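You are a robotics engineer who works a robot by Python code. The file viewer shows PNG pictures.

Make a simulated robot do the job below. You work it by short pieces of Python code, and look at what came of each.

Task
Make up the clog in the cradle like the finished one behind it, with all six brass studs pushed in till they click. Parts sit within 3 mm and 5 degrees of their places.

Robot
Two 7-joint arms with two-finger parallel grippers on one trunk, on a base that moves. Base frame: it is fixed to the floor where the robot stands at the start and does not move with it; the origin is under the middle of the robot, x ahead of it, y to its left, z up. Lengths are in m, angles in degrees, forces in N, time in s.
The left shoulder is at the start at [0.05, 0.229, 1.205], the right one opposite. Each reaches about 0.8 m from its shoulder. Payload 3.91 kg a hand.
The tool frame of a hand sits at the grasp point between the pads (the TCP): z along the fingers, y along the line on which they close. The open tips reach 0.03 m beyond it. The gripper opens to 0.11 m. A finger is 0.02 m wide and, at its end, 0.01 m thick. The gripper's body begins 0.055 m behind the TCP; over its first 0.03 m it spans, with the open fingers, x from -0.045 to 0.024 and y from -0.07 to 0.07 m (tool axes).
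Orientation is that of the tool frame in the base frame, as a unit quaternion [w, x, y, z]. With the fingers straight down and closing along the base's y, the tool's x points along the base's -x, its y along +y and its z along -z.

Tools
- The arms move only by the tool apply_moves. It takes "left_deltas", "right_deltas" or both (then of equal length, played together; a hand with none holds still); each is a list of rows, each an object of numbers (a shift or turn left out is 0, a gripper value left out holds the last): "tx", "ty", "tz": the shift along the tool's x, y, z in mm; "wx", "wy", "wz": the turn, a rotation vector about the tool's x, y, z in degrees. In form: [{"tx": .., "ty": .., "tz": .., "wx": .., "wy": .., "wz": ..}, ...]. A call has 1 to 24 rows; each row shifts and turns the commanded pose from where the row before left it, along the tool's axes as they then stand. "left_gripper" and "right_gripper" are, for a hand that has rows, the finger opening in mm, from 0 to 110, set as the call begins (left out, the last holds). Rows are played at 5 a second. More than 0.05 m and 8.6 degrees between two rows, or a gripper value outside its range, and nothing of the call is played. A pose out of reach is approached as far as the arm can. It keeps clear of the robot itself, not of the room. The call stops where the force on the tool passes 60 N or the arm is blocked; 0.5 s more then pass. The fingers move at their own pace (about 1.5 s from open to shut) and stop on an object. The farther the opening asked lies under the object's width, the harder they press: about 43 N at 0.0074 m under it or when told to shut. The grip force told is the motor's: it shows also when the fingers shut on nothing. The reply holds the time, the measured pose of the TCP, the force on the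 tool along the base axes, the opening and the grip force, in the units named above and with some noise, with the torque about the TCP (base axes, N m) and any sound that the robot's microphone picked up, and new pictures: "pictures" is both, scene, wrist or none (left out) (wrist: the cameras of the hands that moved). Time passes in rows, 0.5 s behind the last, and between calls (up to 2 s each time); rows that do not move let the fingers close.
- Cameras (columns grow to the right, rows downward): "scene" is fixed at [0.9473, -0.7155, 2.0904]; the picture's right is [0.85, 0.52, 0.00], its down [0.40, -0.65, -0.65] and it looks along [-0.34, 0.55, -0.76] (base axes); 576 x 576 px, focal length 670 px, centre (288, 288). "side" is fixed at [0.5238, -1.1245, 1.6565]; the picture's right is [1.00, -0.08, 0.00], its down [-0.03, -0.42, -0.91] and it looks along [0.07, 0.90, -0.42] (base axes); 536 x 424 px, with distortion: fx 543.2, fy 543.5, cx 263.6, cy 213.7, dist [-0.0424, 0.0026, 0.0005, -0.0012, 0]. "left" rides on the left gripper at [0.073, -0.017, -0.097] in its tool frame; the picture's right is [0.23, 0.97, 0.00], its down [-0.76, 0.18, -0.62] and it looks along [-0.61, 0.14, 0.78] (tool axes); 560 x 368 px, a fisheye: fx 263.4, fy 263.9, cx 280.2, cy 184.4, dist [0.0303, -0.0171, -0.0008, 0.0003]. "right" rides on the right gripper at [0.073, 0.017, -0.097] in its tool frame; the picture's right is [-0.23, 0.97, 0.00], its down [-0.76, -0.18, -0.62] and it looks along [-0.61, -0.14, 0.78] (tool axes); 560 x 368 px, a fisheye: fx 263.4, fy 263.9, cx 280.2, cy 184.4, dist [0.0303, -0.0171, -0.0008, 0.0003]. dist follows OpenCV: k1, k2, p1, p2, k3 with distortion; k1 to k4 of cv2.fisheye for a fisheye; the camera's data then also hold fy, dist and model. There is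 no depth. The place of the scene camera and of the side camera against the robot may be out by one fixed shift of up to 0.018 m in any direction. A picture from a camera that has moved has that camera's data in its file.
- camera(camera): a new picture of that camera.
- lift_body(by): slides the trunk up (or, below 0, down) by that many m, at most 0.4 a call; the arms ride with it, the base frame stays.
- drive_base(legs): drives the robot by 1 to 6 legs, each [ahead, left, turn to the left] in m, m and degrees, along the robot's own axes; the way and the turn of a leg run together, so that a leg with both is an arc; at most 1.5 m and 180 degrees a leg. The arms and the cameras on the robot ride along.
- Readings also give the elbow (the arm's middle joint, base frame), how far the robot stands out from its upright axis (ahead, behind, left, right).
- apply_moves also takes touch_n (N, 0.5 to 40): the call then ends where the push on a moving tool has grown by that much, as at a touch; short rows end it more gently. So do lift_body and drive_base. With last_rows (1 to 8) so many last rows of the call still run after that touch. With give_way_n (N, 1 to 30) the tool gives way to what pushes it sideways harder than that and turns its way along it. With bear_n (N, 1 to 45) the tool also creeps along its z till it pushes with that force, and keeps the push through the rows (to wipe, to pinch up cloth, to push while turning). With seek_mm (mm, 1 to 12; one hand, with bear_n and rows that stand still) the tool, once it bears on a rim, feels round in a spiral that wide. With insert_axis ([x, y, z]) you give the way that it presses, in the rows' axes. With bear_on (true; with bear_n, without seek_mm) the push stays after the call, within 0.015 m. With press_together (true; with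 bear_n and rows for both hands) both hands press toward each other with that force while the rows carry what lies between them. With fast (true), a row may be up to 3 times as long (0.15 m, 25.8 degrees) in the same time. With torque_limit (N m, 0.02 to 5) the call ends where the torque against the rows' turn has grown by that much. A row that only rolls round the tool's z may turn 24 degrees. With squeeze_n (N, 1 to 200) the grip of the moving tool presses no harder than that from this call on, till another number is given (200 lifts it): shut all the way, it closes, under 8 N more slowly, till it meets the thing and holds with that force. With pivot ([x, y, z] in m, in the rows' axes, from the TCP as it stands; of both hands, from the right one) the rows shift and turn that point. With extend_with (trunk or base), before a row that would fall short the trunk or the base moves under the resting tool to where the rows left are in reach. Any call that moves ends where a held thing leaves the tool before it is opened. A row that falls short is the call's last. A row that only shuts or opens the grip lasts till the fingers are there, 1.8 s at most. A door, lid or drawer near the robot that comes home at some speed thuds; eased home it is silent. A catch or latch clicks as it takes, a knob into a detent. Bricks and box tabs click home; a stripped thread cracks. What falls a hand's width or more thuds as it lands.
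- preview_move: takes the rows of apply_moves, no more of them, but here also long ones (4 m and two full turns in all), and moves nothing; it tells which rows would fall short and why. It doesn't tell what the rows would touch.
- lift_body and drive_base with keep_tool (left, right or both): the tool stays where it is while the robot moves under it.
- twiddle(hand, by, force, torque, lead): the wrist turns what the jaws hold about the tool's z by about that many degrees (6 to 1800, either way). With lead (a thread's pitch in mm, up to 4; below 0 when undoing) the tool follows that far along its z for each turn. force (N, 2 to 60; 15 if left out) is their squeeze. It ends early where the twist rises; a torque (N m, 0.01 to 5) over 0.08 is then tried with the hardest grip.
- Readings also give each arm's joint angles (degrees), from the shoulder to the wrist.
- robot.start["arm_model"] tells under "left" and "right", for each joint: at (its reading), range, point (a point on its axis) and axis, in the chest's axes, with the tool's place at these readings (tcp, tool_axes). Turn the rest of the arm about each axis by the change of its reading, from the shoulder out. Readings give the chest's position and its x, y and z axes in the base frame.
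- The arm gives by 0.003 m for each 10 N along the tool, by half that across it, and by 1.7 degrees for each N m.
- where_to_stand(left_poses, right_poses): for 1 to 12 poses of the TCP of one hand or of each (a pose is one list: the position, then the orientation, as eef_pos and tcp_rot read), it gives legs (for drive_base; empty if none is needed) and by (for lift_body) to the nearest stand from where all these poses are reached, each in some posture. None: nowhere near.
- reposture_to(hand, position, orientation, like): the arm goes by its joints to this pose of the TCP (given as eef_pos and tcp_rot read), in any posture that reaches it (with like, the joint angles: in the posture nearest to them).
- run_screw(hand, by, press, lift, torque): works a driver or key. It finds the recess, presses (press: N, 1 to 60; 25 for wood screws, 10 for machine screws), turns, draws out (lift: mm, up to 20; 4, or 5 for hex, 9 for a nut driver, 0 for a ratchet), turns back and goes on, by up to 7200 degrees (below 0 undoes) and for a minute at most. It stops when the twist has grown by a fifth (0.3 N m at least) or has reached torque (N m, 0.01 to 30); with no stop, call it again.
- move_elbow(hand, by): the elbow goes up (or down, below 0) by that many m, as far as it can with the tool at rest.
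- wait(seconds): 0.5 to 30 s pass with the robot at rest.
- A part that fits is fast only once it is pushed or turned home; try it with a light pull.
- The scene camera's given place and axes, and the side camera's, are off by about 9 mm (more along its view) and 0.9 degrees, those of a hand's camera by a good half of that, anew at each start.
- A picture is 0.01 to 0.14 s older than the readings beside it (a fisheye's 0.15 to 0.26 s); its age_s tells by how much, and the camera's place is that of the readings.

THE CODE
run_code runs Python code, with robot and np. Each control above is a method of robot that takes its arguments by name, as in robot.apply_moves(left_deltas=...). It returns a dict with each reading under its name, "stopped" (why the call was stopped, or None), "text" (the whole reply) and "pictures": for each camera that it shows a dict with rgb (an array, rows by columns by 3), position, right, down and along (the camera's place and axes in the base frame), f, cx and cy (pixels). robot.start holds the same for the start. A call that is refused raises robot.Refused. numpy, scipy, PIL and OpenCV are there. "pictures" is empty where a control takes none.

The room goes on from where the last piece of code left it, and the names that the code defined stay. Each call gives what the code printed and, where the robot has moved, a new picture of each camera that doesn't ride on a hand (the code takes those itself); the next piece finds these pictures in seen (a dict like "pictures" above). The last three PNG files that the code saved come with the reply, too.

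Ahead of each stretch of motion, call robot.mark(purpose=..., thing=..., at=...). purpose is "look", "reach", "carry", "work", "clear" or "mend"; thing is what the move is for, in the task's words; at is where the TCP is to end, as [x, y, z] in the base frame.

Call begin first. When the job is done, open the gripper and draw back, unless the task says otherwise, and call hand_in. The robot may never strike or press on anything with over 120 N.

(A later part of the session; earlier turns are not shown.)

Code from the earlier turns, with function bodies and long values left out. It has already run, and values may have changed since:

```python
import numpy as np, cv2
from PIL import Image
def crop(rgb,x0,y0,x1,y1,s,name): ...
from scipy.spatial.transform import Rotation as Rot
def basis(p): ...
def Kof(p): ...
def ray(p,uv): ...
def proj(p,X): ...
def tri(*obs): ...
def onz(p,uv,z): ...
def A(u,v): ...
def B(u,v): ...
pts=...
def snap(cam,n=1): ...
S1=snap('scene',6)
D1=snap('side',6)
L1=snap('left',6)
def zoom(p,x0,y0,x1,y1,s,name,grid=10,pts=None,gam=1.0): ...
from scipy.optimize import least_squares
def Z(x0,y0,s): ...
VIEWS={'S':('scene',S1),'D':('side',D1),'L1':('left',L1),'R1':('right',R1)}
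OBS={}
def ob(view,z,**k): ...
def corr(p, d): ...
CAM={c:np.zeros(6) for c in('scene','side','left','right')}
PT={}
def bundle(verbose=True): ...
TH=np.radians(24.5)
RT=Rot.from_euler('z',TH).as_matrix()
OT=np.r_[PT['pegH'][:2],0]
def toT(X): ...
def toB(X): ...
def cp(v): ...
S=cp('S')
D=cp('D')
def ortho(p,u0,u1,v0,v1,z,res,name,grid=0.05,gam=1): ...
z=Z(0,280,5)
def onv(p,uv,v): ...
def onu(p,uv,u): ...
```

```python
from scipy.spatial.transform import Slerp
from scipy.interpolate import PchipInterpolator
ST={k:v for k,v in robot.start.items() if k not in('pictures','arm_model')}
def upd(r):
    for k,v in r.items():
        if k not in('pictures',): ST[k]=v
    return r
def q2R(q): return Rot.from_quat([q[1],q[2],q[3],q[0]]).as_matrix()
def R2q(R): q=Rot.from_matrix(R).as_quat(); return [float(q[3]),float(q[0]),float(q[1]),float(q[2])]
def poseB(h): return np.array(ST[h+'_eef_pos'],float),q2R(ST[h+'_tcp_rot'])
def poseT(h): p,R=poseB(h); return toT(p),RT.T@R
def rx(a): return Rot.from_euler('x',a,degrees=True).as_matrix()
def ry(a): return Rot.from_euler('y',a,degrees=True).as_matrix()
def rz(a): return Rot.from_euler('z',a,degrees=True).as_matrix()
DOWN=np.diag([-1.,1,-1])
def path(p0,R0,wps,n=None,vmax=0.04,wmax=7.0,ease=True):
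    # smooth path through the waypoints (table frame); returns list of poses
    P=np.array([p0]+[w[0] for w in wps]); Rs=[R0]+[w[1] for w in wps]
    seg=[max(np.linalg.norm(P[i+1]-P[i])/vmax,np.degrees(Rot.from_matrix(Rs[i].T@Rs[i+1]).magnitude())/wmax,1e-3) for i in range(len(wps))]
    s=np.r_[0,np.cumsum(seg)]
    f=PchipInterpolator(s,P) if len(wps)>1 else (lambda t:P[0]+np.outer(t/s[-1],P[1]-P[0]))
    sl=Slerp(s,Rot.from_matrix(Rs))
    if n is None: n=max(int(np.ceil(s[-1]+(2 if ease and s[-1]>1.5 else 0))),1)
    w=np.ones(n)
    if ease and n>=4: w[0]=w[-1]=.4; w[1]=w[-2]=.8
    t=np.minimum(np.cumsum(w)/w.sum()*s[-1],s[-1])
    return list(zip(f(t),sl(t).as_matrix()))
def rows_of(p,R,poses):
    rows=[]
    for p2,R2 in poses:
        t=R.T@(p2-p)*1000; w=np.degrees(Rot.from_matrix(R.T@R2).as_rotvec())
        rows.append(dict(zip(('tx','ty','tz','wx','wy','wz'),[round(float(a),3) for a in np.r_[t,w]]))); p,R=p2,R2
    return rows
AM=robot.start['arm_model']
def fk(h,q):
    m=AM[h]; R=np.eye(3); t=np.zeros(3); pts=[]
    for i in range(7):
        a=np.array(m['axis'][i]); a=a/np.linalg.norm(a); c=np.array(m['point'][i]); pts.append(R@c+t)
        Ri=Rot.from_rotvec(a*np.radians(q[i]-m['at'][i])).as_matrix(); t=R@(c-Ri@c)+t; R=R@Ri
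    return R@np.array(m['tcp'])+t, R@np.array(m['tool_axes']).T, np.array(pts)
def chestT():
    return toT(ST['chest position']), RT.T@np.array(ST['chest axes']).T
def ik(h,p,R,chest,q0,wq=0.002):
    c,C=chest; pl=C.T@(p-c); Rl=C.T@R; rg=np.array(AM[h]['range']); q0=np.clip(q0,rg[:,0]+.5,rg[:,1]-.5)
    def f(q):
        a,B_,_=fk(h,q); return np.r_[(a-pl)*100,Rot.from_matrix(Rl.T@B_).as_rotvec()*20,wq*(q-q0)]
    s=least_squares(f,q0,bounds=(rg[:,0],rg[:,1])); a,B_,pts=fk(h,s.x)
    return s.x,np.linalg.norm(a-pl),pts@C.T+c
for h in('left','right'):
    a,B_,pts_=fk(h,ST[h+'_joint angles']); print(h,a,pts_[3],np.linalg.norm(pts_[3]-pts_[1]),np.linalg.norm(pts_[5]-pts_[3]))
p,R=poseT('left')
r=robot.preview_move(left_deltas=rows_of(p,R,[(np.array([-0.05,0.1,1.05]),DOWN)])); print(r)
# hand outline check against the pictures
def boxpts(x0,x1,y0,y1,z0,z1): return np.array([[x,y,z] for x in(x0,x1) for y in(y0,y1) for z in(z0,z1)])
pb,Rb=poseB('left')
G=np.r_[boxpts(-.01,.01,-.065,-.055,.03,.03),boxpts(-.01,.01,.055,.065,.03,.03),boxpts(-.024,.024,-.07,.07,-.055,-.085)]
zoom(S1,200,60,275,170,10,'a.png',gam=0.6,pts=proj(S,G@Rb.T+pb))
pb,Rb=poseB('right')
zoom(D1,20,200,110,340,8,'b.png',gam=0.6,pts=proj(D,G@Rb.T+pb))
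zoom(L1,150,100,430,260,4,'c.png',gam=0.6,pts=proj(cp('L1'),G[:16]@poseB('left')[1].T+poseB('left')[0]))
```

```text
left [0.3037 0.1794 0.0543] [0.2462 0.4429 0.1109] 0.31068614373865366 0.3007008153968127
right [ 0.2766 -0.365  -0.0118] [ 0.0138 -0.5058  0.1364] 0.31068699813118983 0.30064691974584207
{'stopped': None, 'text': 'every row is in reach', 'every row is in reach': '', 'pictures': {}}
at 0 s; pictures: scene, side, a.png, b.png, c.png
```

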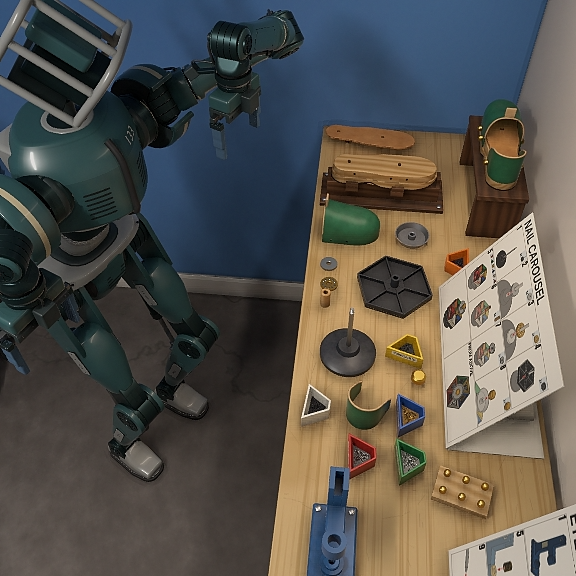

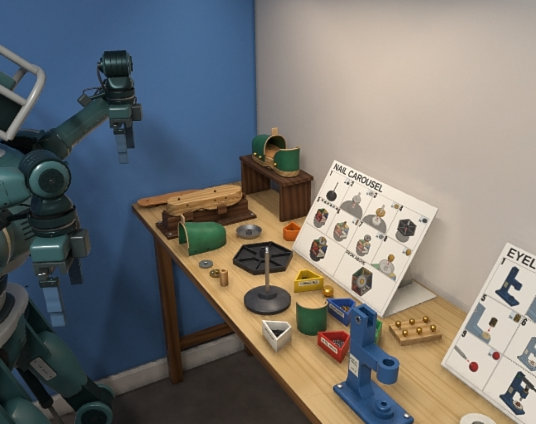

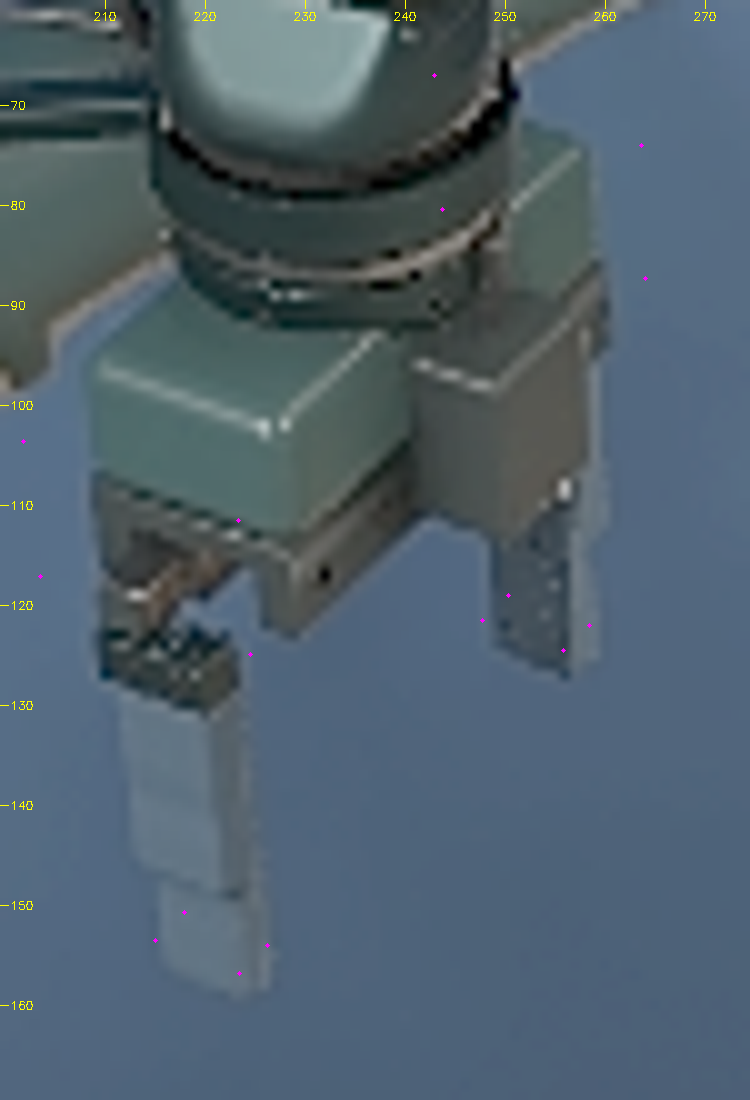

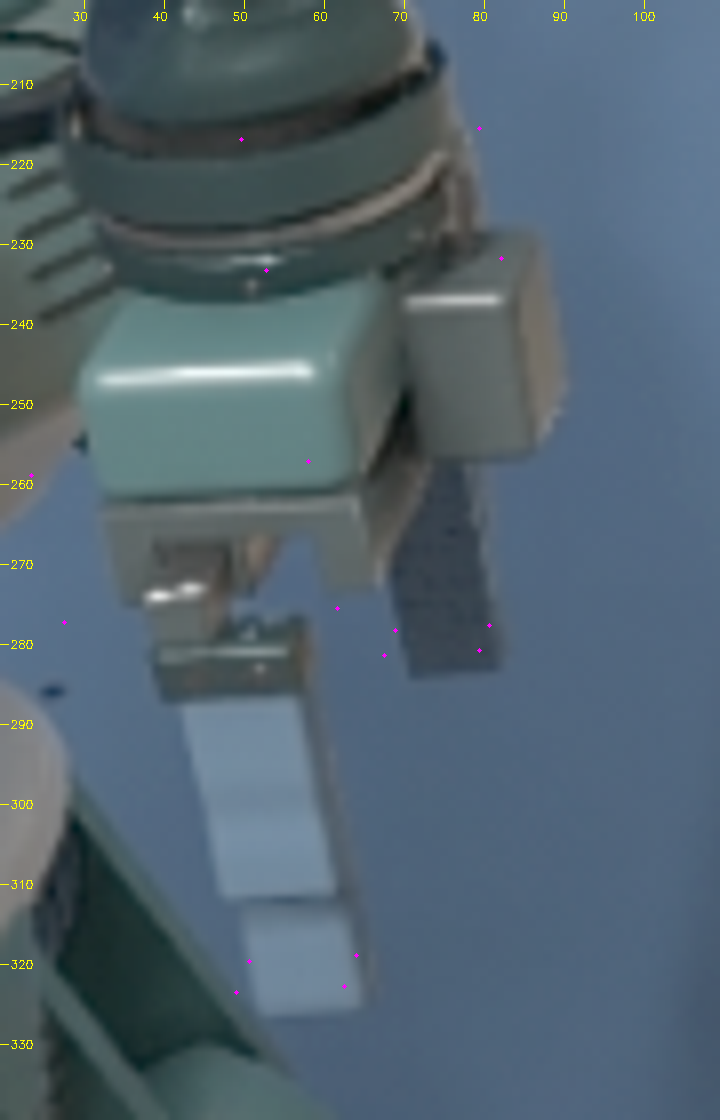

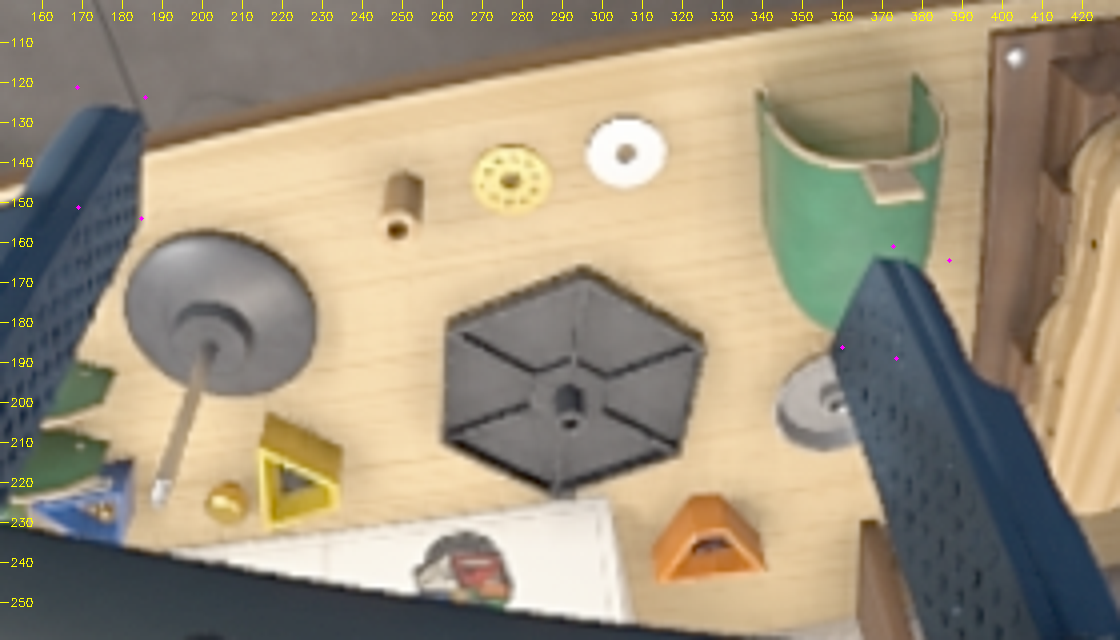

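```python
KNOWN=[]  # (view, X, uv, sigma)
def kn(view,h,pt,uv,sig=1.0,pose=None):
    pb,Rb=pose or poseB(h); KNOWN.append((view,Rb@np.array(pt)+pb,np.array(uv,float),sig))
z=Z(200,60,10)
kn('S','left',(.01,-.065,.03),z(160,967)); kn('S','left',(-.01,-.065,.03),z(243,998)); kn('S','left',(.01,.055,.03),z(493,647)); kn('S','left',(-.01,.055,.03),z(568,678))
z=Z(20,200,8)
kn('D','right',(.01,-.065,.03),z(256,1015)); kn('D','right',(-.01,-.065,.03),z(363,1008)); kn('D','right',(.01,.055,.03),z(409,677)); kn('D','right',(-.01,.055,.03),z(500,671))
z=Z(20,30,4)
kn('D','left',(.01,-.065,.03),z(398,534)); kn('D','left',(-.01,-.065,.03),z(432,533)); kn('D','left',(-.01,.055,.03),z(459,470))
VE={}
def bundle(verbose=True,vsig=(0.1,0.0005)):
    names=[n for n in OBS if len(OBS[n])>=2]; cams=list(CAM); hv=[v for v in VIEWS if VIEWS[v][0] in('left','right')]
    X0=[PT[n] if n in PT else tri(*[(cp(v),uv) for v,uv in OBS[n].items()])[0] for n in names]
    nv=24+6*len(hv)
    def res(x,det=False):
        C={c:x[6*i:6*i+6] for i,c in enumerate(cams)}; E={v:x[24+6*i:30+6*i] for i,v in enumerate(hv)}; P=x[nv:].reshape(-1,3); out=[];dd=[]
        for v,(c,p) in VIEWS.items():
            q=corr(p,C[c]+E.get(v,0))
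            idx=[i for i,n in enumerate(names) if v in OBS[n]]
            if idx:
                e=np.atleast_2d(proj(q,P[idx]))-np.array([OBS[names[i]][v] for i in idx]); out.append(e.ravel()/0.5)
                dd+=[(v,names[i],ee) for i,ee in zip(idx,e)]
            ks=[k for k in KNOWN if k[0]==v]
            if ks:
                e=np.atleast_2d(proj(corr(p,C[c]),[k[1] for k in ks]))-np.array([k[2] for k in ks]); out.append((e/np.array([k[3] for k in ks])[:,None]).ravel()); dd+=[(v,'known',ee) for ee in e]
        for c in cams:
            f=1 if c in('scene','side') else .5
            out.append(C[c][:3]/np.radians(.6*f)); out.append(C[c][3:]/(.01 if f==1 else .003))
        for v in hv: out.append(E[v][:3]/np.radians(vsig[0])); out.append(E[v][3:]/vsig[1])
        return dd if det else np.concatenate(out)
    s=least_squares(res,np.r_[np.concatenate([CAM[c] for c in cams]),np.concatenate([VE.get(v,np.zeros(6)) for v in hv]),np.ravel(X0)],loss='soft_l1',x_scale=0.01,max_nfev=30)
    for i,c in enumerate(cams): CAM[c]=s.x[6*i:6*i+6]
    for i,v in enumerate(hv): VE[v]=s.x[24+6*i:30+6*i]
    for n,P in zip(names,s.x[nv:].reshape(-1,3)): PT[n]=P
    if verbose:
        for c in cams: print(c,np.degrees(CAM[c][:3]),CAM[c][3:]*1000)
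        print([(v,n,np.round(e,1).tolist()) for v,n,e in res(s.x,True) if np.hypot(*e)>1.2])
def cp(v): c,p=VIEWS[v]; return corr(p,CAM[c]+VE.get(v,0))
bundle()
S=cp('S');D=cp('D')
for n in('pegH','pegT','hR1','hR2','hR3','inH','inT','upR','upL','tcorner','b1','b6'): print(n,toT(PT[n]))
print('wall',toT(tri((S,(520.5,91)),(D,(256,140)))[0]),toT(onz(D,Z(0,280,5)(840,486),0)),toT(onz(S,(300,300.7),0)))
pb,Rb=poseB('left')
def ontool(p,uv,ax,val,pose):
    o,d=ray(p,uv); pb,Rb=pose; o=Rb.T@(o-pb); d=Rb.T@d; return o+d*(val-o[ax])/d[ax]
z=Z(200,60,10)
for q in[(295,640),(298,555),(610,340),(585,150),(280,430)]: print(ontool(S,z(*q),0,-.024,(pb,Rb)))
# robot body
for q in[(205,337),(219,332),(147,215),(140,232)]: print([ (zz,onz(S,q,zz)[:2]) for zz in(.45,.8,.95)])
ortho(cp('L1'),-0.1,0.25,-0.1,0.32,PT['inH'][2],0.0004,'a.png',grid=0.02);ortho(S,-0.1,0.25,-0.1,0.32,PT['inH'][2],0.0004,'b.png',grid=0.02);
```

```text
scene [-0.6944  0.2718  1.0459] [ 8.0315  3.1138 -3.6392]
side [0.3503 0.5287 0.7909] [2.8121 1.9902 2.2806]
left [0.0438 0.0672 0.2496] [ 0.7064 -3.4669 -8.3297]
right [-0.2558  0.0384 -0.1641] [ 3.4823  1.6588 -0.577 ]
[('L1', 'hub', [-0.0, 1.3]), ('R1', 'rod', [1.4, 0.2])]
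pegH [-0.0026  0.0017  0.9546]
pegT [0.1273 0.0014 0.9548]
hR1 [ 0.0133 -0.0313  0.9414]
hR2 [ 0.1071 -0.041   0.9419]
hR3 [ 0.1476 -0.0409  0.942 ]
inH [-0.0396  0.2366  0.8698]
inT [0.0888 0.2212 0.8701]
upR [-0.056  -0.1932  0.8506]
upL [-0.0523 -0.1036  0.8497]
tcorner [-0.084   0.2904  0.8438]
b1 [ 0.2266 -0.8003  0.876 ]
b6 [ 0.2856 -0.8552  0.8767]
wall [0.4537 0.2901 1.0032] [-0.0209  0.2801  0.    ] [-0.15    0.2814  0.    ]
[-0.024  -0.0571 -0.0562]
[-0.024  -0.0538 -0.0732]
[-0.024   0.0545 -0.0559]
[-0.024   0.0488 -0.1015]
[-0.024  -0.0558 -0.1018]
[(0.45, array([0.1413, 0.1556])), (0.8, array([ 0.3152, -0.0301])), (0.95, array([ 0.3897, -0.1097]))]
[(0.45, array([0.1673, 0.1919])), (0.8, array([ 0.3356, -0.0016])), (0.95, array([ 0.4077, -0.0845]))]
[(0.45, array([-0.3336,  0.4824])), (0.8, array([-0.0585,  0.227 ])), (0.95, array([0.0594, 0.1175]))]
[(0.45, array([-0.3029,  0.4047])), (0.8, array([-0.0343,  0.1659])), (0.95, array([0.0808, 0.0635]))]
at 0 s; pictures: a.png, b.png
```

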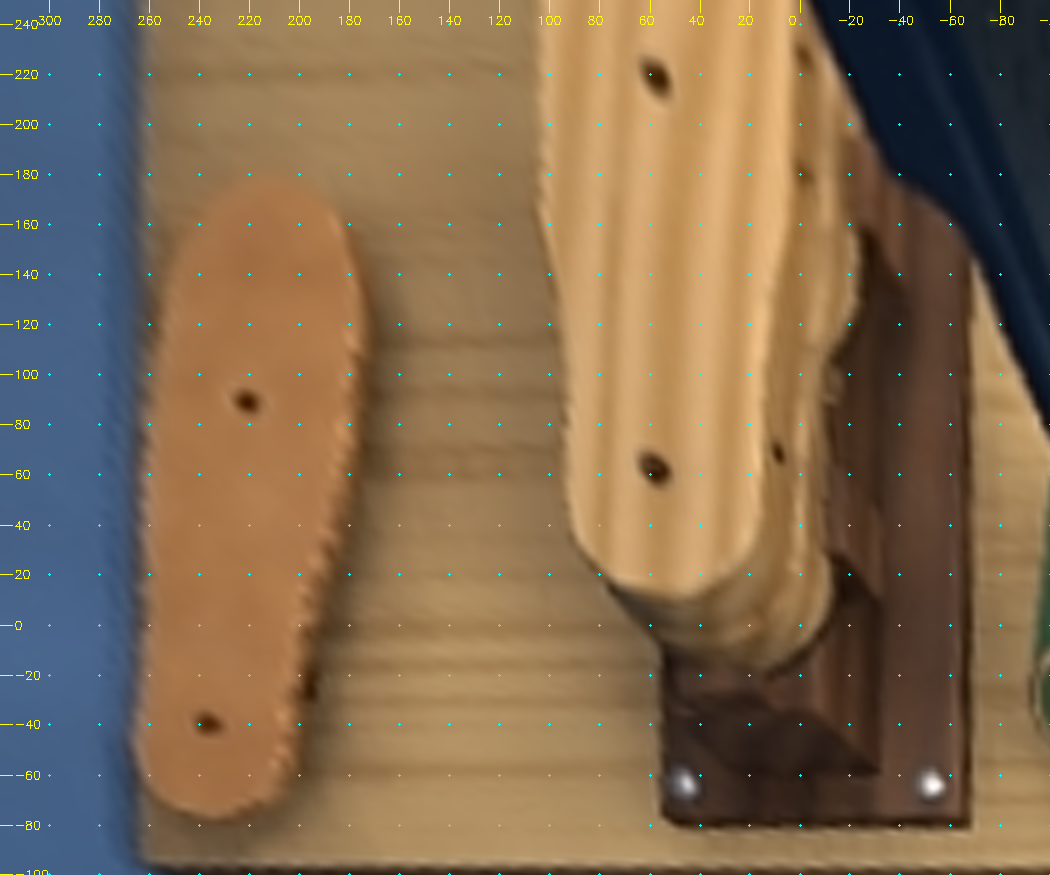

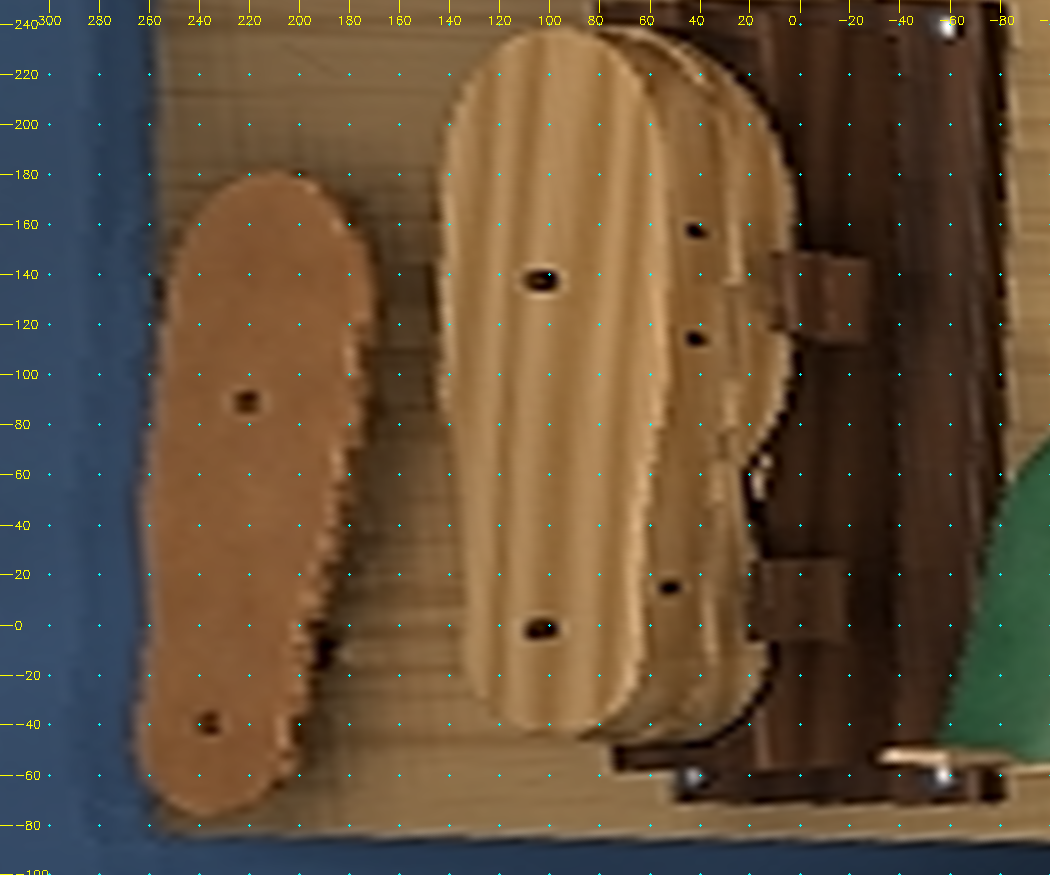

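```python
def stand(u,v,hd,z=1.205): return np.array([u,v,z]),rz(hd)
def frame(zt,xt):
    zt=np.array(zt,float); zt/=np.linalg.norm(zt); xt=np.array(xt,float); xt=xt-zt*(xt@zt); xt/=np.linalg.norm(xt); return np.c_[xt,np.cross(zt,xt),zt]
def studframe(s,lean,al):
    # s: stud's direction; lean: unit vector across it toward which the tool z leans; al>0: the stud points to the camera's side
    s=np.array(s,float); lean=np.array(lean,float); lean/=np.linalg.norm(lean); a=np.radians(abs(al))
    zt=np.cos(a)*s+np.sin(a)*lean; return frame(zt,np.sign(al)*s)
def az(a): return np.array([np.cos(np.radians(a)),np.sin(np.radians(a)),0])
def track(h,ch,q,poses,show=True):
    p,R,_=fk(h,q); p=ch[1]@p+ch[0]; R=ch[1]@R
    for name,p2,R2 in poses:
        worst=0
        for a,B_ in path(p,R,[(np.array(p2),R2)],vmax=.08,wmax=15,ease=False):
            q,e,pts_=ik(h,a,B_,ch,q); worst=max(worst,e)
        p,R=np.array(p2),R2
        if show: print(h,name,'err %.0f/%.0f'%(e*1e3,worst*1e3),np.round(q),'elbow',np.round(pts_[3],2),'reach %.2f'%np.linalg.norm(pts_[5]-pts_[1]))
    return q
ch=stand(-0.37,-0.33,20)
track('left',ch,np.array(ST['left_joint angles']),[('insole',(.07,.22,.895),rz(-7)@DOWN),('place',(.11,0,.98),DOWN),('tab',(-.05,-.148,.975),DOWN),('upper',(.09,0,1.06),DOWN)])
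for al in(20,-45):
  print(al)
  track('right',ch,np.array(ST['right_joint angles']),[('heel',(.05,-.68,.92),rz(58)@DOWN),('place',(-.035,0,1.0),DOWN),
  ('pick',(.28,-.85,.90),studframe((0,0,-1),az(-20),al)),('ins',(.15,-.08,.95),studframe((0,1,0),(0,0,-1),al)),('ins1',(.015,-.07,.95),studframe((0,1,0),(0,0,-1),al))])
```

```text
left insole err 24/24 [  90.   41. -114.   66.  -90.   64. -172.] elbow [-0.24  0.17  1.19] reach 0.53
left place err 0/9 [  92.   25.  -99.   70.  -86.   82. -155.] elbow [-0.17  0.11  1.21] reach 0.52
left tab err 0/0 [  93.   28. -101.  116.  -92.   80. -112.] elbow [-0.18  0.12  1.22] reach 0.36
left upper err 0/0 [  99.   29.  -95.   77.  -82.   90. -152.] elbow [-0.18  0.12  1.25] reach 0.50
20
right heel err 3/15 [ -38.  147.  -37.  119. -164.  -13. -102.] elbow [-0.03 -0.64  1.4 ] reach 0.34
right place err 206/206 [-66. 147.  66. 121. -81.  37. -76.] elbow [ 0.04 -0.59  1.31] reach 0.34
right pick err 4/153 [ -66.  115.   10.   55.  -44.   34. -172.] elbow [-0.03 -0.75  1.24] reach 0.56
right ins err 141/141 [ -66.  147.   41.  106.   81.   12. -163.] elbow [ 0.04 -0.59  1.3 ] reach 0.40
right ins1 err 140/140 [ -66.  147.   44.  118.   90.   10. -172.] elbow [ 0.04 -0.59  1.3 ] reach 0.35
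-45
right heel err 3/15 [ -38.  147.  -37.  119. -164.  -13. -102.] elbow [-0.03 -0.64  1.4 ] reach 0.34
right place err 206/206 [-66. 147.  66. 121. -81.  37. -76.] elbow [ 0.04 -0.59  1.31] reach 0.34
right pick err 31/159 [ -66.  147.  -30.   80. -164.   12. -172.] elbow [ 0.04 -0.61  1.29] reach 0.49
right ins err 139/139 [ -66.  147.   44.  106. -164.   -2.  -99.] elbow [ 0.04 -0.59  1.3 ] reach 0.40
right ins1 err 139/139 [ -66.  147.   50.  120. -117.    9. -142.] elbow [ 0.04 -0.59  1.3 ] reach 0.34
at 0 s; pictures: none, as the robot has not moved
```

```python
def rv(a,t):
    K=np.array([[0,-a[2],a[1]],[a[2],0,-a[0]],[-a[1],a[0],0]]); return np.eye(3)+np.sin(t)*K+(1-np.cos(t))*K@K
def sub1(w,p,q):
    p=p-w*(w@p); q=q-w*(w@q); return np.arctan2(w@np.cross(p,q),p@q)
def dec3(w1,w2,w3,R):
    p=w3;q=R@w3; c=w1@w2; al=(c*(w2@p)-w1@q)/(c*c-1); be=(c*(w1@q)-w2@p)/(c*c-1); cr=np.cross(w1,w2)
    g2=(1-al*al-be*be-2*al*be*c)/(cr@cr)
    if g2<0: return []
    out=[]
    for g in(np.sqrt(g2),-np.sqrt(g2)):
        zz=al*w1+be*w2+g*cr; t2=sub1(w2,p,zz); t1=sub1(w1,zz,q); R3=(rv(w1,t1)@rv(w2,t2)).T@R
        e=np.cross(w3,w2); out.append((t1,t2,sub1(w3,e,R3@e)))
    return out
def iks(h,p,R,ch,step=10):
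    m=AM[h]; ax=[np.array(a)/np.linalg.norm(a) for a in m['axis']]; P=np.array(m['point']); at=np.array(m['at']); rg=np.array(m['range'])
    c,C=ch; pl=C.T@(np.array(p)-c); Rl=C.T@R; Sh=P[1]; E=P[3]; W=P[5]; T0=np.array(m['tool_axes']).T
    Rd=Rl@T0.T; w=pl+Rd@(W-np.array(m['tcp'])); d=np.linalg.norm(w-Sh)
    t4=np.radians(np.linspace(rg[3,0],rg[3,1],143)-at[3]); ds=np.array([np.linalg.norm(E+rv(ax[3],t)@(W-E)-Sh) for t in t4])
    i0=int(np.argmax(ds))
    if d>ds[i0] or d<ds[-1]: return [],d
    t=np.interp(d,ds[i0:][::-1],t4[i0:][::-1]); R4=rv(ax[3],t); W4=E+R4@(W-E)-Sh; n=(w-Sh)/d; a=W4/np.linalg.norm(W4)
    k=np.cross(a,n); R0_=rv(k/np.linalg.norm(k),np.arctan2(np.linalg.norm(k),a@n)); e0=R0_@(E-Sh); f0=sub1(n,e0,np.array([0,0,-1.])); sols=[]
    sg=1 if h=='left' else -1
    for ph in range(-180,180,step):
        Rs=rv(n,f0+sg*np.radians(ph))@R0_
        for s3 in dec3(*ax[:3],Rs):
            q3=(np.degrees(s3)+at[:3]+180)%360-180
            if (q3<rg[:3,0]).any() or (q3>rg[:3,1]).any(): continue
            for w3 in dec3(*ax[4:],(Rs@R4).T@Rd):
                qw=(np.degrees(w3)+at[4:]+180)%360-180
                if (qw<rg[4:,0]).any() or (qw>rg[4:,1]).any(): continue
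                sols.append((ph,np.r_[q3,np.degrees(t)+at[3],qw],C@(Sh+Rs@(E-Sh))+c))
    return sols,d
def show(h,name,p,R,ch,phs=(0,30,60,90,120,150),br=1):
    sols,d=iks(h,p,R,ch,30); print(h,name,'reach %.3f'%d)
    for ph,q,e in sols:
        if ph in phs and (br==0 or q[5]*br>0): print('    ',ph,np.round(q).astype(int),np.round(e,2))
for h in('left','right'): show(h,'now',*poseT(h),chestT(),br=0)
ch=stand(-0.37,-0.33,20)
for nm,p_,R_ in [('insole',(.07,.22,.895),rz(-7)@DOWN),('place',(.11,0,.98),DOWN),('tab',(-.05,-.148,.975),DOWN),('upper',(.09,0,1.06),DOWN)]: show('left',nm,p_,R_,ch)
for nm,p_,R_ in [('heel',(.05,-.68,.92),rz(58)@DOWN),('place',(-.035,0,1.0),DOWN),('pick20',(.28,-.85,.90),studframe((0,0,-1),az(-20),20)),('ins20',(.15,-.08,.95),studframe((0,1,0),(0,0,-1),20)),('pick-45',(.28,-.85,.90),studframe((0,0,-1),az(-20),-45)),('ins-45',(.15,-.08,.95),studframe((0,1,0),(0,0,-1),-45))]: show('right',nm,p_,R_,ch)
```

```text
left now reach 0.356
     90 [ 124   48  -79  116  129 -110   78] [-0.19 -0.01  1.33]
     90 [ 124   48  -79  116  -51  110 -102] [-0.19 -0.01  1.33]
     90 [ -56  132  101  116  129 -110   78] [-0.19 -0.01  1.33]
     90 [ -56  132  101  116  -51  110 -102] [-0.19 -0.01  1.33]
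     120 [ 160   44 -122  116  141  -92   59] [-0.28  0.01  1.42]
     120 [ 160   44 -122  116  -39   92 -121] [-0.28  0.01  1.42]
     120 [-20 136  58 116 141 -92  59] [-0.28  0.01  1.42]
     120 [ -20  136   58  116  -39   92 -121] [-0.28  0.01  1.42]
right now reach 0.317
     90 [  21  107    8  125  121 -104   37] [-0.77 -0.82  1.3 ]
     90 [  21  107    8  125  -59  104 -143] [-0.77 -0.82  1.3 ]
     120 [ 22 133  -7 125 134 -82  21] [-0.78 -0.74  1.41]
     120 [  22  133   -7  125  -46   82 -159] [-0.78 -0.74  1.41]
left insole reach 0.581
     30 [  57   22  -21   44 -150   97  150] [-0.2   0.09  1.06]
     60 [  64   31  -52   44 -122   90  158] [-0.22  0.13  1.1 ]
     90 [ 76  35 -86  44 -95  79 162] [-0.21  0.14  1.14]
     120 [  89   33 -122   44  -66   68  160] [-0.2   0.14  1.19]
left place reach 0.522
     60 [  69   21  -59   70 -117  104 -159] [-0.17  0.09  1.11]
     90 [  86   25  -91   70  -92   87 -155] [-0.17  0.11  1.19]
     120 [ 104   21 -122   70  -67   70 -158] [-0.16  0.09  1.27]
left tab reach 0.357
     60 [  59   24  -64  116 -112  112 -118] [-0.2   0.09  1.06]
     90 [  86   29  -93  116  -96   87 -112] [-0.18  0.12  1.18]
     120 [ 112   21 -121  116  -80   61 -113] [-0.17  0.09  1.31]
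     150 [ 131    4 -142  116  -55   37 -126] [-0.18 -0.    1.4 ]
left upper reach 0.503
     60 [  75   24  -56   77 -111  113 -155] [-0.17  0.1   1.14]
     90 [  95   29  -89   77  -87   94 -152] [-0.18  0.12  1.23]
     120 [ 114   24 -122   77  -63   76 -157] [-0.19  0.1   1.31]
right heel reach 0.345
     60 [ -26   52   34  119 -120  107  147] [-0.22 -0.79  1.03]
     60 [ 154  128 -146  119 -120  107  147] [-0.22 -0.79  1.03]
     90 [ -62   72   50  119 -104   82  157] [-0.21 -0.83  1.16]
     90 [ 118  108 -130  119 -104   82  157] [-0.21 -0.83  1.16]
     120 [ 24 107 -55 119 -90  56 160] [-0.16 -0.82  1.28]
     150 [163  54 146 119 -71  31 154] [-0.09 -0.75  1.37]
     150 [-17 126 -34 119 -71  31 154] [-0.09 -0.75  1.37]
right place reach 0.568
right pick20 reach 0.566
     60 [  27   63   -7   52 -126   71 -170] [-0.07 -0.76  1.08]
     90 [  43   74  -50   52 -101   59 -164] [-0.07 -0.78  1.14]
     120 [  92   75 -124   52  -74   46 -165] [-0.05 -0.77  1.2 ]
right ins20 reach 0.514
     0 [  32   -8  -12   73 -121   65  -61] [-0.09 -0.42  0.95]
     30 [  39    8  -37   73 -101   48  -53] [-0.04 -0.49  0.97]
     60 [ 53  19 -65  73 -77  30 -54] [ 0.01 -0.53  1.03]
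     90 [ 71  22 -96  73 -26  16 -82] [ 0.05 -0.53  1.11]
     120 [  88   16 -126   73   53   21 -140] [ 0.06 -0.49  1.18]
right pick-45 reach 0.514
     30 [   8   41   33   73 -154   58    4] [-0.13 -0.71  0.98]
     60 [  -3   57   17   73 -141   49   23] [-0.15 -0.77  1.04]
     90 [  -8   74   -4   73 -132   36   42] [-0.14 -0.81  1.12]
     120 [  95   85 -130   73 -129   22   66] [-0.1 -0.8  1.2]
     150 [ -55  111   -4   73 -158   10  121] [-0.05 -0.76  1.25]
right ins-45 reach 0.518
     0 [  40  -12  -14   72 -146   83  133] [-0.07 -0.39  0.99]
     30 [  47    3  -38   72 -125   70  146] [-0.02 -0.45  1.01]
     60 [  61   14  -65   72 -104   54  155] [ 0.03 -0.49  1.06]
     90 [ 78  17 -94  72 -81  36 156] [ 0.06 -0.49  1.14]
     120 [  95   11 -123   72  -40   21  138] [ 0.06 -0.47  1.22]
at 0 s; pictures: none, as the robot has not moved
```

```python
FLIP=rz(180)@DOWN
ch=stand(-0.37,-0.29,18)
P3=(60,90,120)
for nm,p_,R_ in [('view',(.05,.12,1.08),FLIP),('insole',(.07,.22,.895),rz(-7)@FLIP),('place',(.11,0,.98),FLIP),('tab',(-.05,-.148,.975),FLIP),('upper',(.09,0,1.06),FLIP)]: show('left',nm,p_,R_,ch,P3)
for nm,p_,R_ in [('heel',(.05,-.68,.92),rz(58)@DOWN),('place',(-.035,0,1.0),DOWN),('heelF',(.05,-.68,.92),rz(58)@FLIP),('placeF',(-.035,0,1.0),FLIP),('pick20',(.28,-.85,.90),studframe((0,0,-1),az(-20),20)),('ins20',(.15,-.08,.95),studframe((0,1,0),(0,0,-1),20)),('ins20',(.015,-.08,.95),studframe((0,1,0),(0,0,-1),20)),('pick-45',(.28,-.85,.90),studframe((0,0,-1),az(-20),-45)),('ins-45',(.15,-.08,.95),studframe((0,1,0),(0,0,-1),-45))]: show('right',nm,p_,R_,ch,P3)
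ortho(S,-0.05,0.2,-0.78,-0.55,0.915,0.0003,'a.png',grid=0.02);
ortho(D,-0.05,0.2,-0.78,-0.55,0.915,0.0003,'b.png',grid=0.02);
```

```text
left view reach 0.482
     90 [ 98  45 -91  84 -85  96  21] [-0.24  0.21  1.24]
     120 [ 123   38 -130   84  -62   76   15] [-0.24  0.18  1.33]
     120 [-57 142  50  84 -62  76  15] [-0.24  0.18  1.33]
left insole reach 0.553
     60 [  59   36  -49   58 -122   93  -13] [-0.23  0.17  1.08]
     90 [ 75  41 -86  58 -96  79  -8] [-0.22  0.2   1.14]
     120 [  93   37 -124   58  -69   65  -10] [-0.2   0.19  1.21]
left place reach 0.508
     60 [  68   21  -59   75 -117  105   27] [-0.16  0.12  1.1 ]
     90 [ 86  25 -91  75 -92  87  32] [-0.15  0.14  1.19]
     120 [ 105   20 -122   75  -68   69   29] [-0.15  0.12  1.27]
left tab reach 0.357
     60 [  60   20  -67  116 -112  112   68] [-0.17  0.11  1.06]
     90 [ 86  24 -94 116 -96  87  74] [-0.15  0.14  1.18]
     120 [ 112   17 -120  116  -80   61   73] [-0.14  0.1   1.31]
left upper reach 0.489
     60 [  74   23  -57   81 -110  113   32] [-0.16  0.13  1.14]
     90 [ 95  29 -89  81 -87  94  35] [-0.17  0.15  1.23]
     120 [ 115   24 -121   81  -63   75   30] [-0.17  0.13  1.32]
right heel reach 0.368
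     60 [ -26   53   35  114 -120  106  140] [-0.23 -0.75  1.04]
     60 [ 154  127 -145  114 -120  106  140] [-0.23 -0.75  1.04]
     90 [ -62   72   51  114 -103   82  149] [-0.22 -0.8   1.16]
     90 [ 118  108 -129  114 -103   82  149] [-0.22 -0.8   1.16]
     120 [ 26 106 -57 114 -88  57 151] [-0.18 -0.79  1.27]
right place reach 0.538
     60 [  72  -19  -71   64 -117  104  -85] [-0.03 -0.29  1.12]
     90 [ 89 -17 -91  64 -91  89 -81] [-0.01 -0.3   1.2 ]
     120 [ 105  -20 -112   64  -65   73  -84] [-0.03 -0.29  1.27]
right heelF reach 0.368
     60 [ -26   53   35  114 -120  106  -40] [-0.23 -0.75  1.04]
     60 [ 154  127 -145  114 -120  106  -40] [-0.23 -0.75  1.04]
     90 [ -62   72   51  114 -103   82  -31] [-0.22 -0.8   1.16]
     90 [ 118  108 -129  114 -103   82  -31] [-0.22 -0.8   1.16]
     120 [ 26 106 -57 114 -88  57 -28] [-0.18 -0.79  1.27]
right placeF reach 0.538
     60 [  72  -19  -71   64 -117  104   95] [-0.03 -0.29  1.12]
     90 [ 89 -17 -91  64 -91  89  99] [-0.01 -0.3   1.2 ]
     120 [ 105  -20 -112   64  -65   73   95] [-0.03 -0.29  1.27]
right pick20 reach 0.592
right ins20 reach 0.502
     60 [ 51  23 -63  77 -76  33 -56] [ 0.   -0.52  1.03]
     90 [ 71  26 -95  77 -27  18 -83] [ 0.04 -0.52  1.11]
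     120 [  89   20 -126   77   50   22 -140] [ 0.06 -0.49  1.19]
right ins20 reach 0.402
     60 [  43   29  -70  105 -120   25  -10] [-0.02 -0.56  1.01]
     120 [  93   19 -131  105  121   24  148] [ 0.06 -0.48  1.21]
right pick-45 reach 0.539
     60 [   5   59   11   64 -135   45   14] [-0.14 -0.74  1.05]
     90 [   6   74  -16   64 -122   33   30] [-0.13 -0.77  1.12]
     120 [  80   82 -115   64 -112   18   47] [-0.1  -0.76  1.19]
right ins-45 reach 0.503
     60 [  59   18  -64   77 -103   55  153] [ 0.02 -0.49  1.06]
     90 [ 78  21 -94  77 -81  37 154] [ 0.05 -0.49  1.14]
     120 [  96   15 -124   77  -40   20  134] [ 0.06 -0.46  1.23]
at 0 s; pictures: a.png, b.png
```

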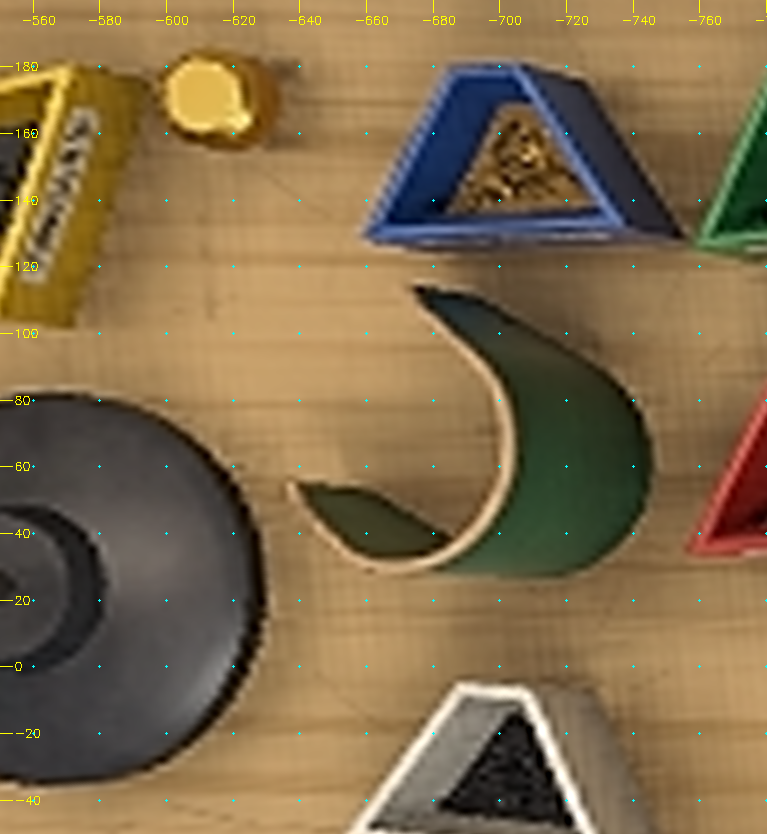

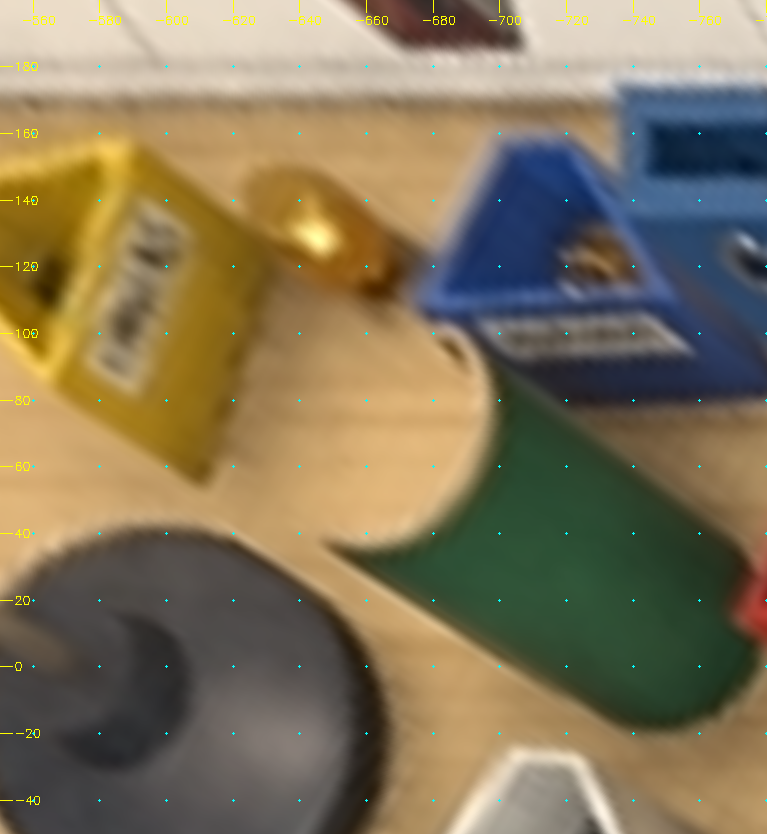

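```python
def leg_to(u,v,hd):
    x,y,h=ST['robot x, y, heading']; tgt=toB([u,v,0]); dth=hd+np.degrees(TH)-h
    d=(rz(h).T@(tgt-np.array([x,y,0])))[:2]; t=np.radians(dth)
    V=np.eye(2) if abs(t)<1e-6 else np.array([[np.sin(t),-(1-np.cos(t))],[1-np.cos(t),np.sin(t)]])/t
    a=np.linalg.solve(V,d); return [round(float(a[0]),4),round(float(a[1]),4),round(float(dth),2)]
def mark(purpose,thing,atT): robot.mark(purpose=purpose,thing=thing,at=[round(float(a),4) for a in toB(atT)])
def rep(h=None):
    x,y,hd=ST['robot x, y, heading']; print('t',ST['clock'],'stopped',ST.get('stopped'),'base',toT([x,y,0])[:2],round(hd-np.degrees(TH),1),'chest z',ST['chest position'][2])
    for a in([h] if h else('left','right')):
        p,R=poseT(a); print(a,p,'z',np.round(R[:,2],3),'x',np.round(R[:,0],3),'F',np.round(RT.T@np.array(ST[a+'_force']),1),'M',np.round(RT.T@np.array(ST[a+'_torque']),2),'open',ST[a+'_opening'],ST[a+'_finger_force'],'\n   q',ST[a+'_joint angles'],'elbow',np.round(toT(ST[a+'_elbow']),3))
lg=leg_to(-0.36,-0.30,20); print(lg)
mark('reach','insole',(.08,.22,.895))
r=upd(robot.drive_base(legs=[lg])); print(r['text']); rep()
L2=snap('left',3); R2=snap('right',3)
zoom(L2,0,0,560,368,2,'a.png',grid=20); zoom(R2,0,0,560,368,2,'b.png',grid=20)
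```

```text
[0.227, 0.0332, 44.5]
clock: 2.8
left_eef_pos: [0.2909, 0.4549, 1.2585]
left_tcp_rot: [0.0, -0.373, 0.928, 0.0]
left_force: [-0.5, 0.3, -0.5]
left_torque: [0.01, 0.02, 0.0]
left_opening: 0.1102
left_finger_force: 0.0
left_joint angles: [117.8, 47.0, -70.8, 116.4, -52.4, 114.0, -99.0]
left_elbow: [0.0688, 0.6027, 1.3174]
right_eef_pos: [0.6498, 0.0445, 1.1926]
right_tcp_rot: [0.0, -0.374, 0.927, 0.001]
right_force: [0.1, 0.2, 0.4]
right_torque: [-0.04, -0.01, 0.0]
right_opening: 0.1099
right_finger_force: 0.1
right_joint angles: [23.0, 116.7, 1.3, 124.7, -54.8, 95.7, -148.7]
right_elbow: [0.5601, -0.2417, 1.3405]
trunk travel left (down, up): [-0.425, 0.078]
robot x, y, heading: [0.1999, 0.1167, 44.2]
stands out: [0.349, 0.295, 0.509, 0.579]
chest position: [0.1982, 0.1153, 1.2053]
chest axes: [[0.7188, 0.6952, -0.0002], [-0.6952, 0.7188, -0.0001], [0.0001, 0.0002, 1.0]]
t 2.8 stopped None base [-0.3531 -0.2996] 19.7 chest z 1.2053
left [-0.13   -0.0296  1.2585] z [ 0.  0. -1.] x [-0.944 -0.33   0.   ] F [-0.3  0.5 -0.5] M [0.02 0.01 0.  ] open 0.1102 0.0 
   q [117.8, 47.0, -70.8, 116.4, -52.4, 114.0, -99.0] elbow [-0.271  0.197  1.317]
right [ 0.0264 -0.5518  1.1926] z [ 0.     0.002 -1.   ] x [-0.943 -0.333 -0.001] F [0.2 0.1 0.4] M [-0.04  0.01  0.  ] open 0.1099 0.1 
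   q [23.0, 116.7, 1.3, 124.7, -54.8, 95.7, -148.7] elbow [-0.174 -0.775  1.34 ]
at 3 s; pictures: scene, side, a.png, b.png
```

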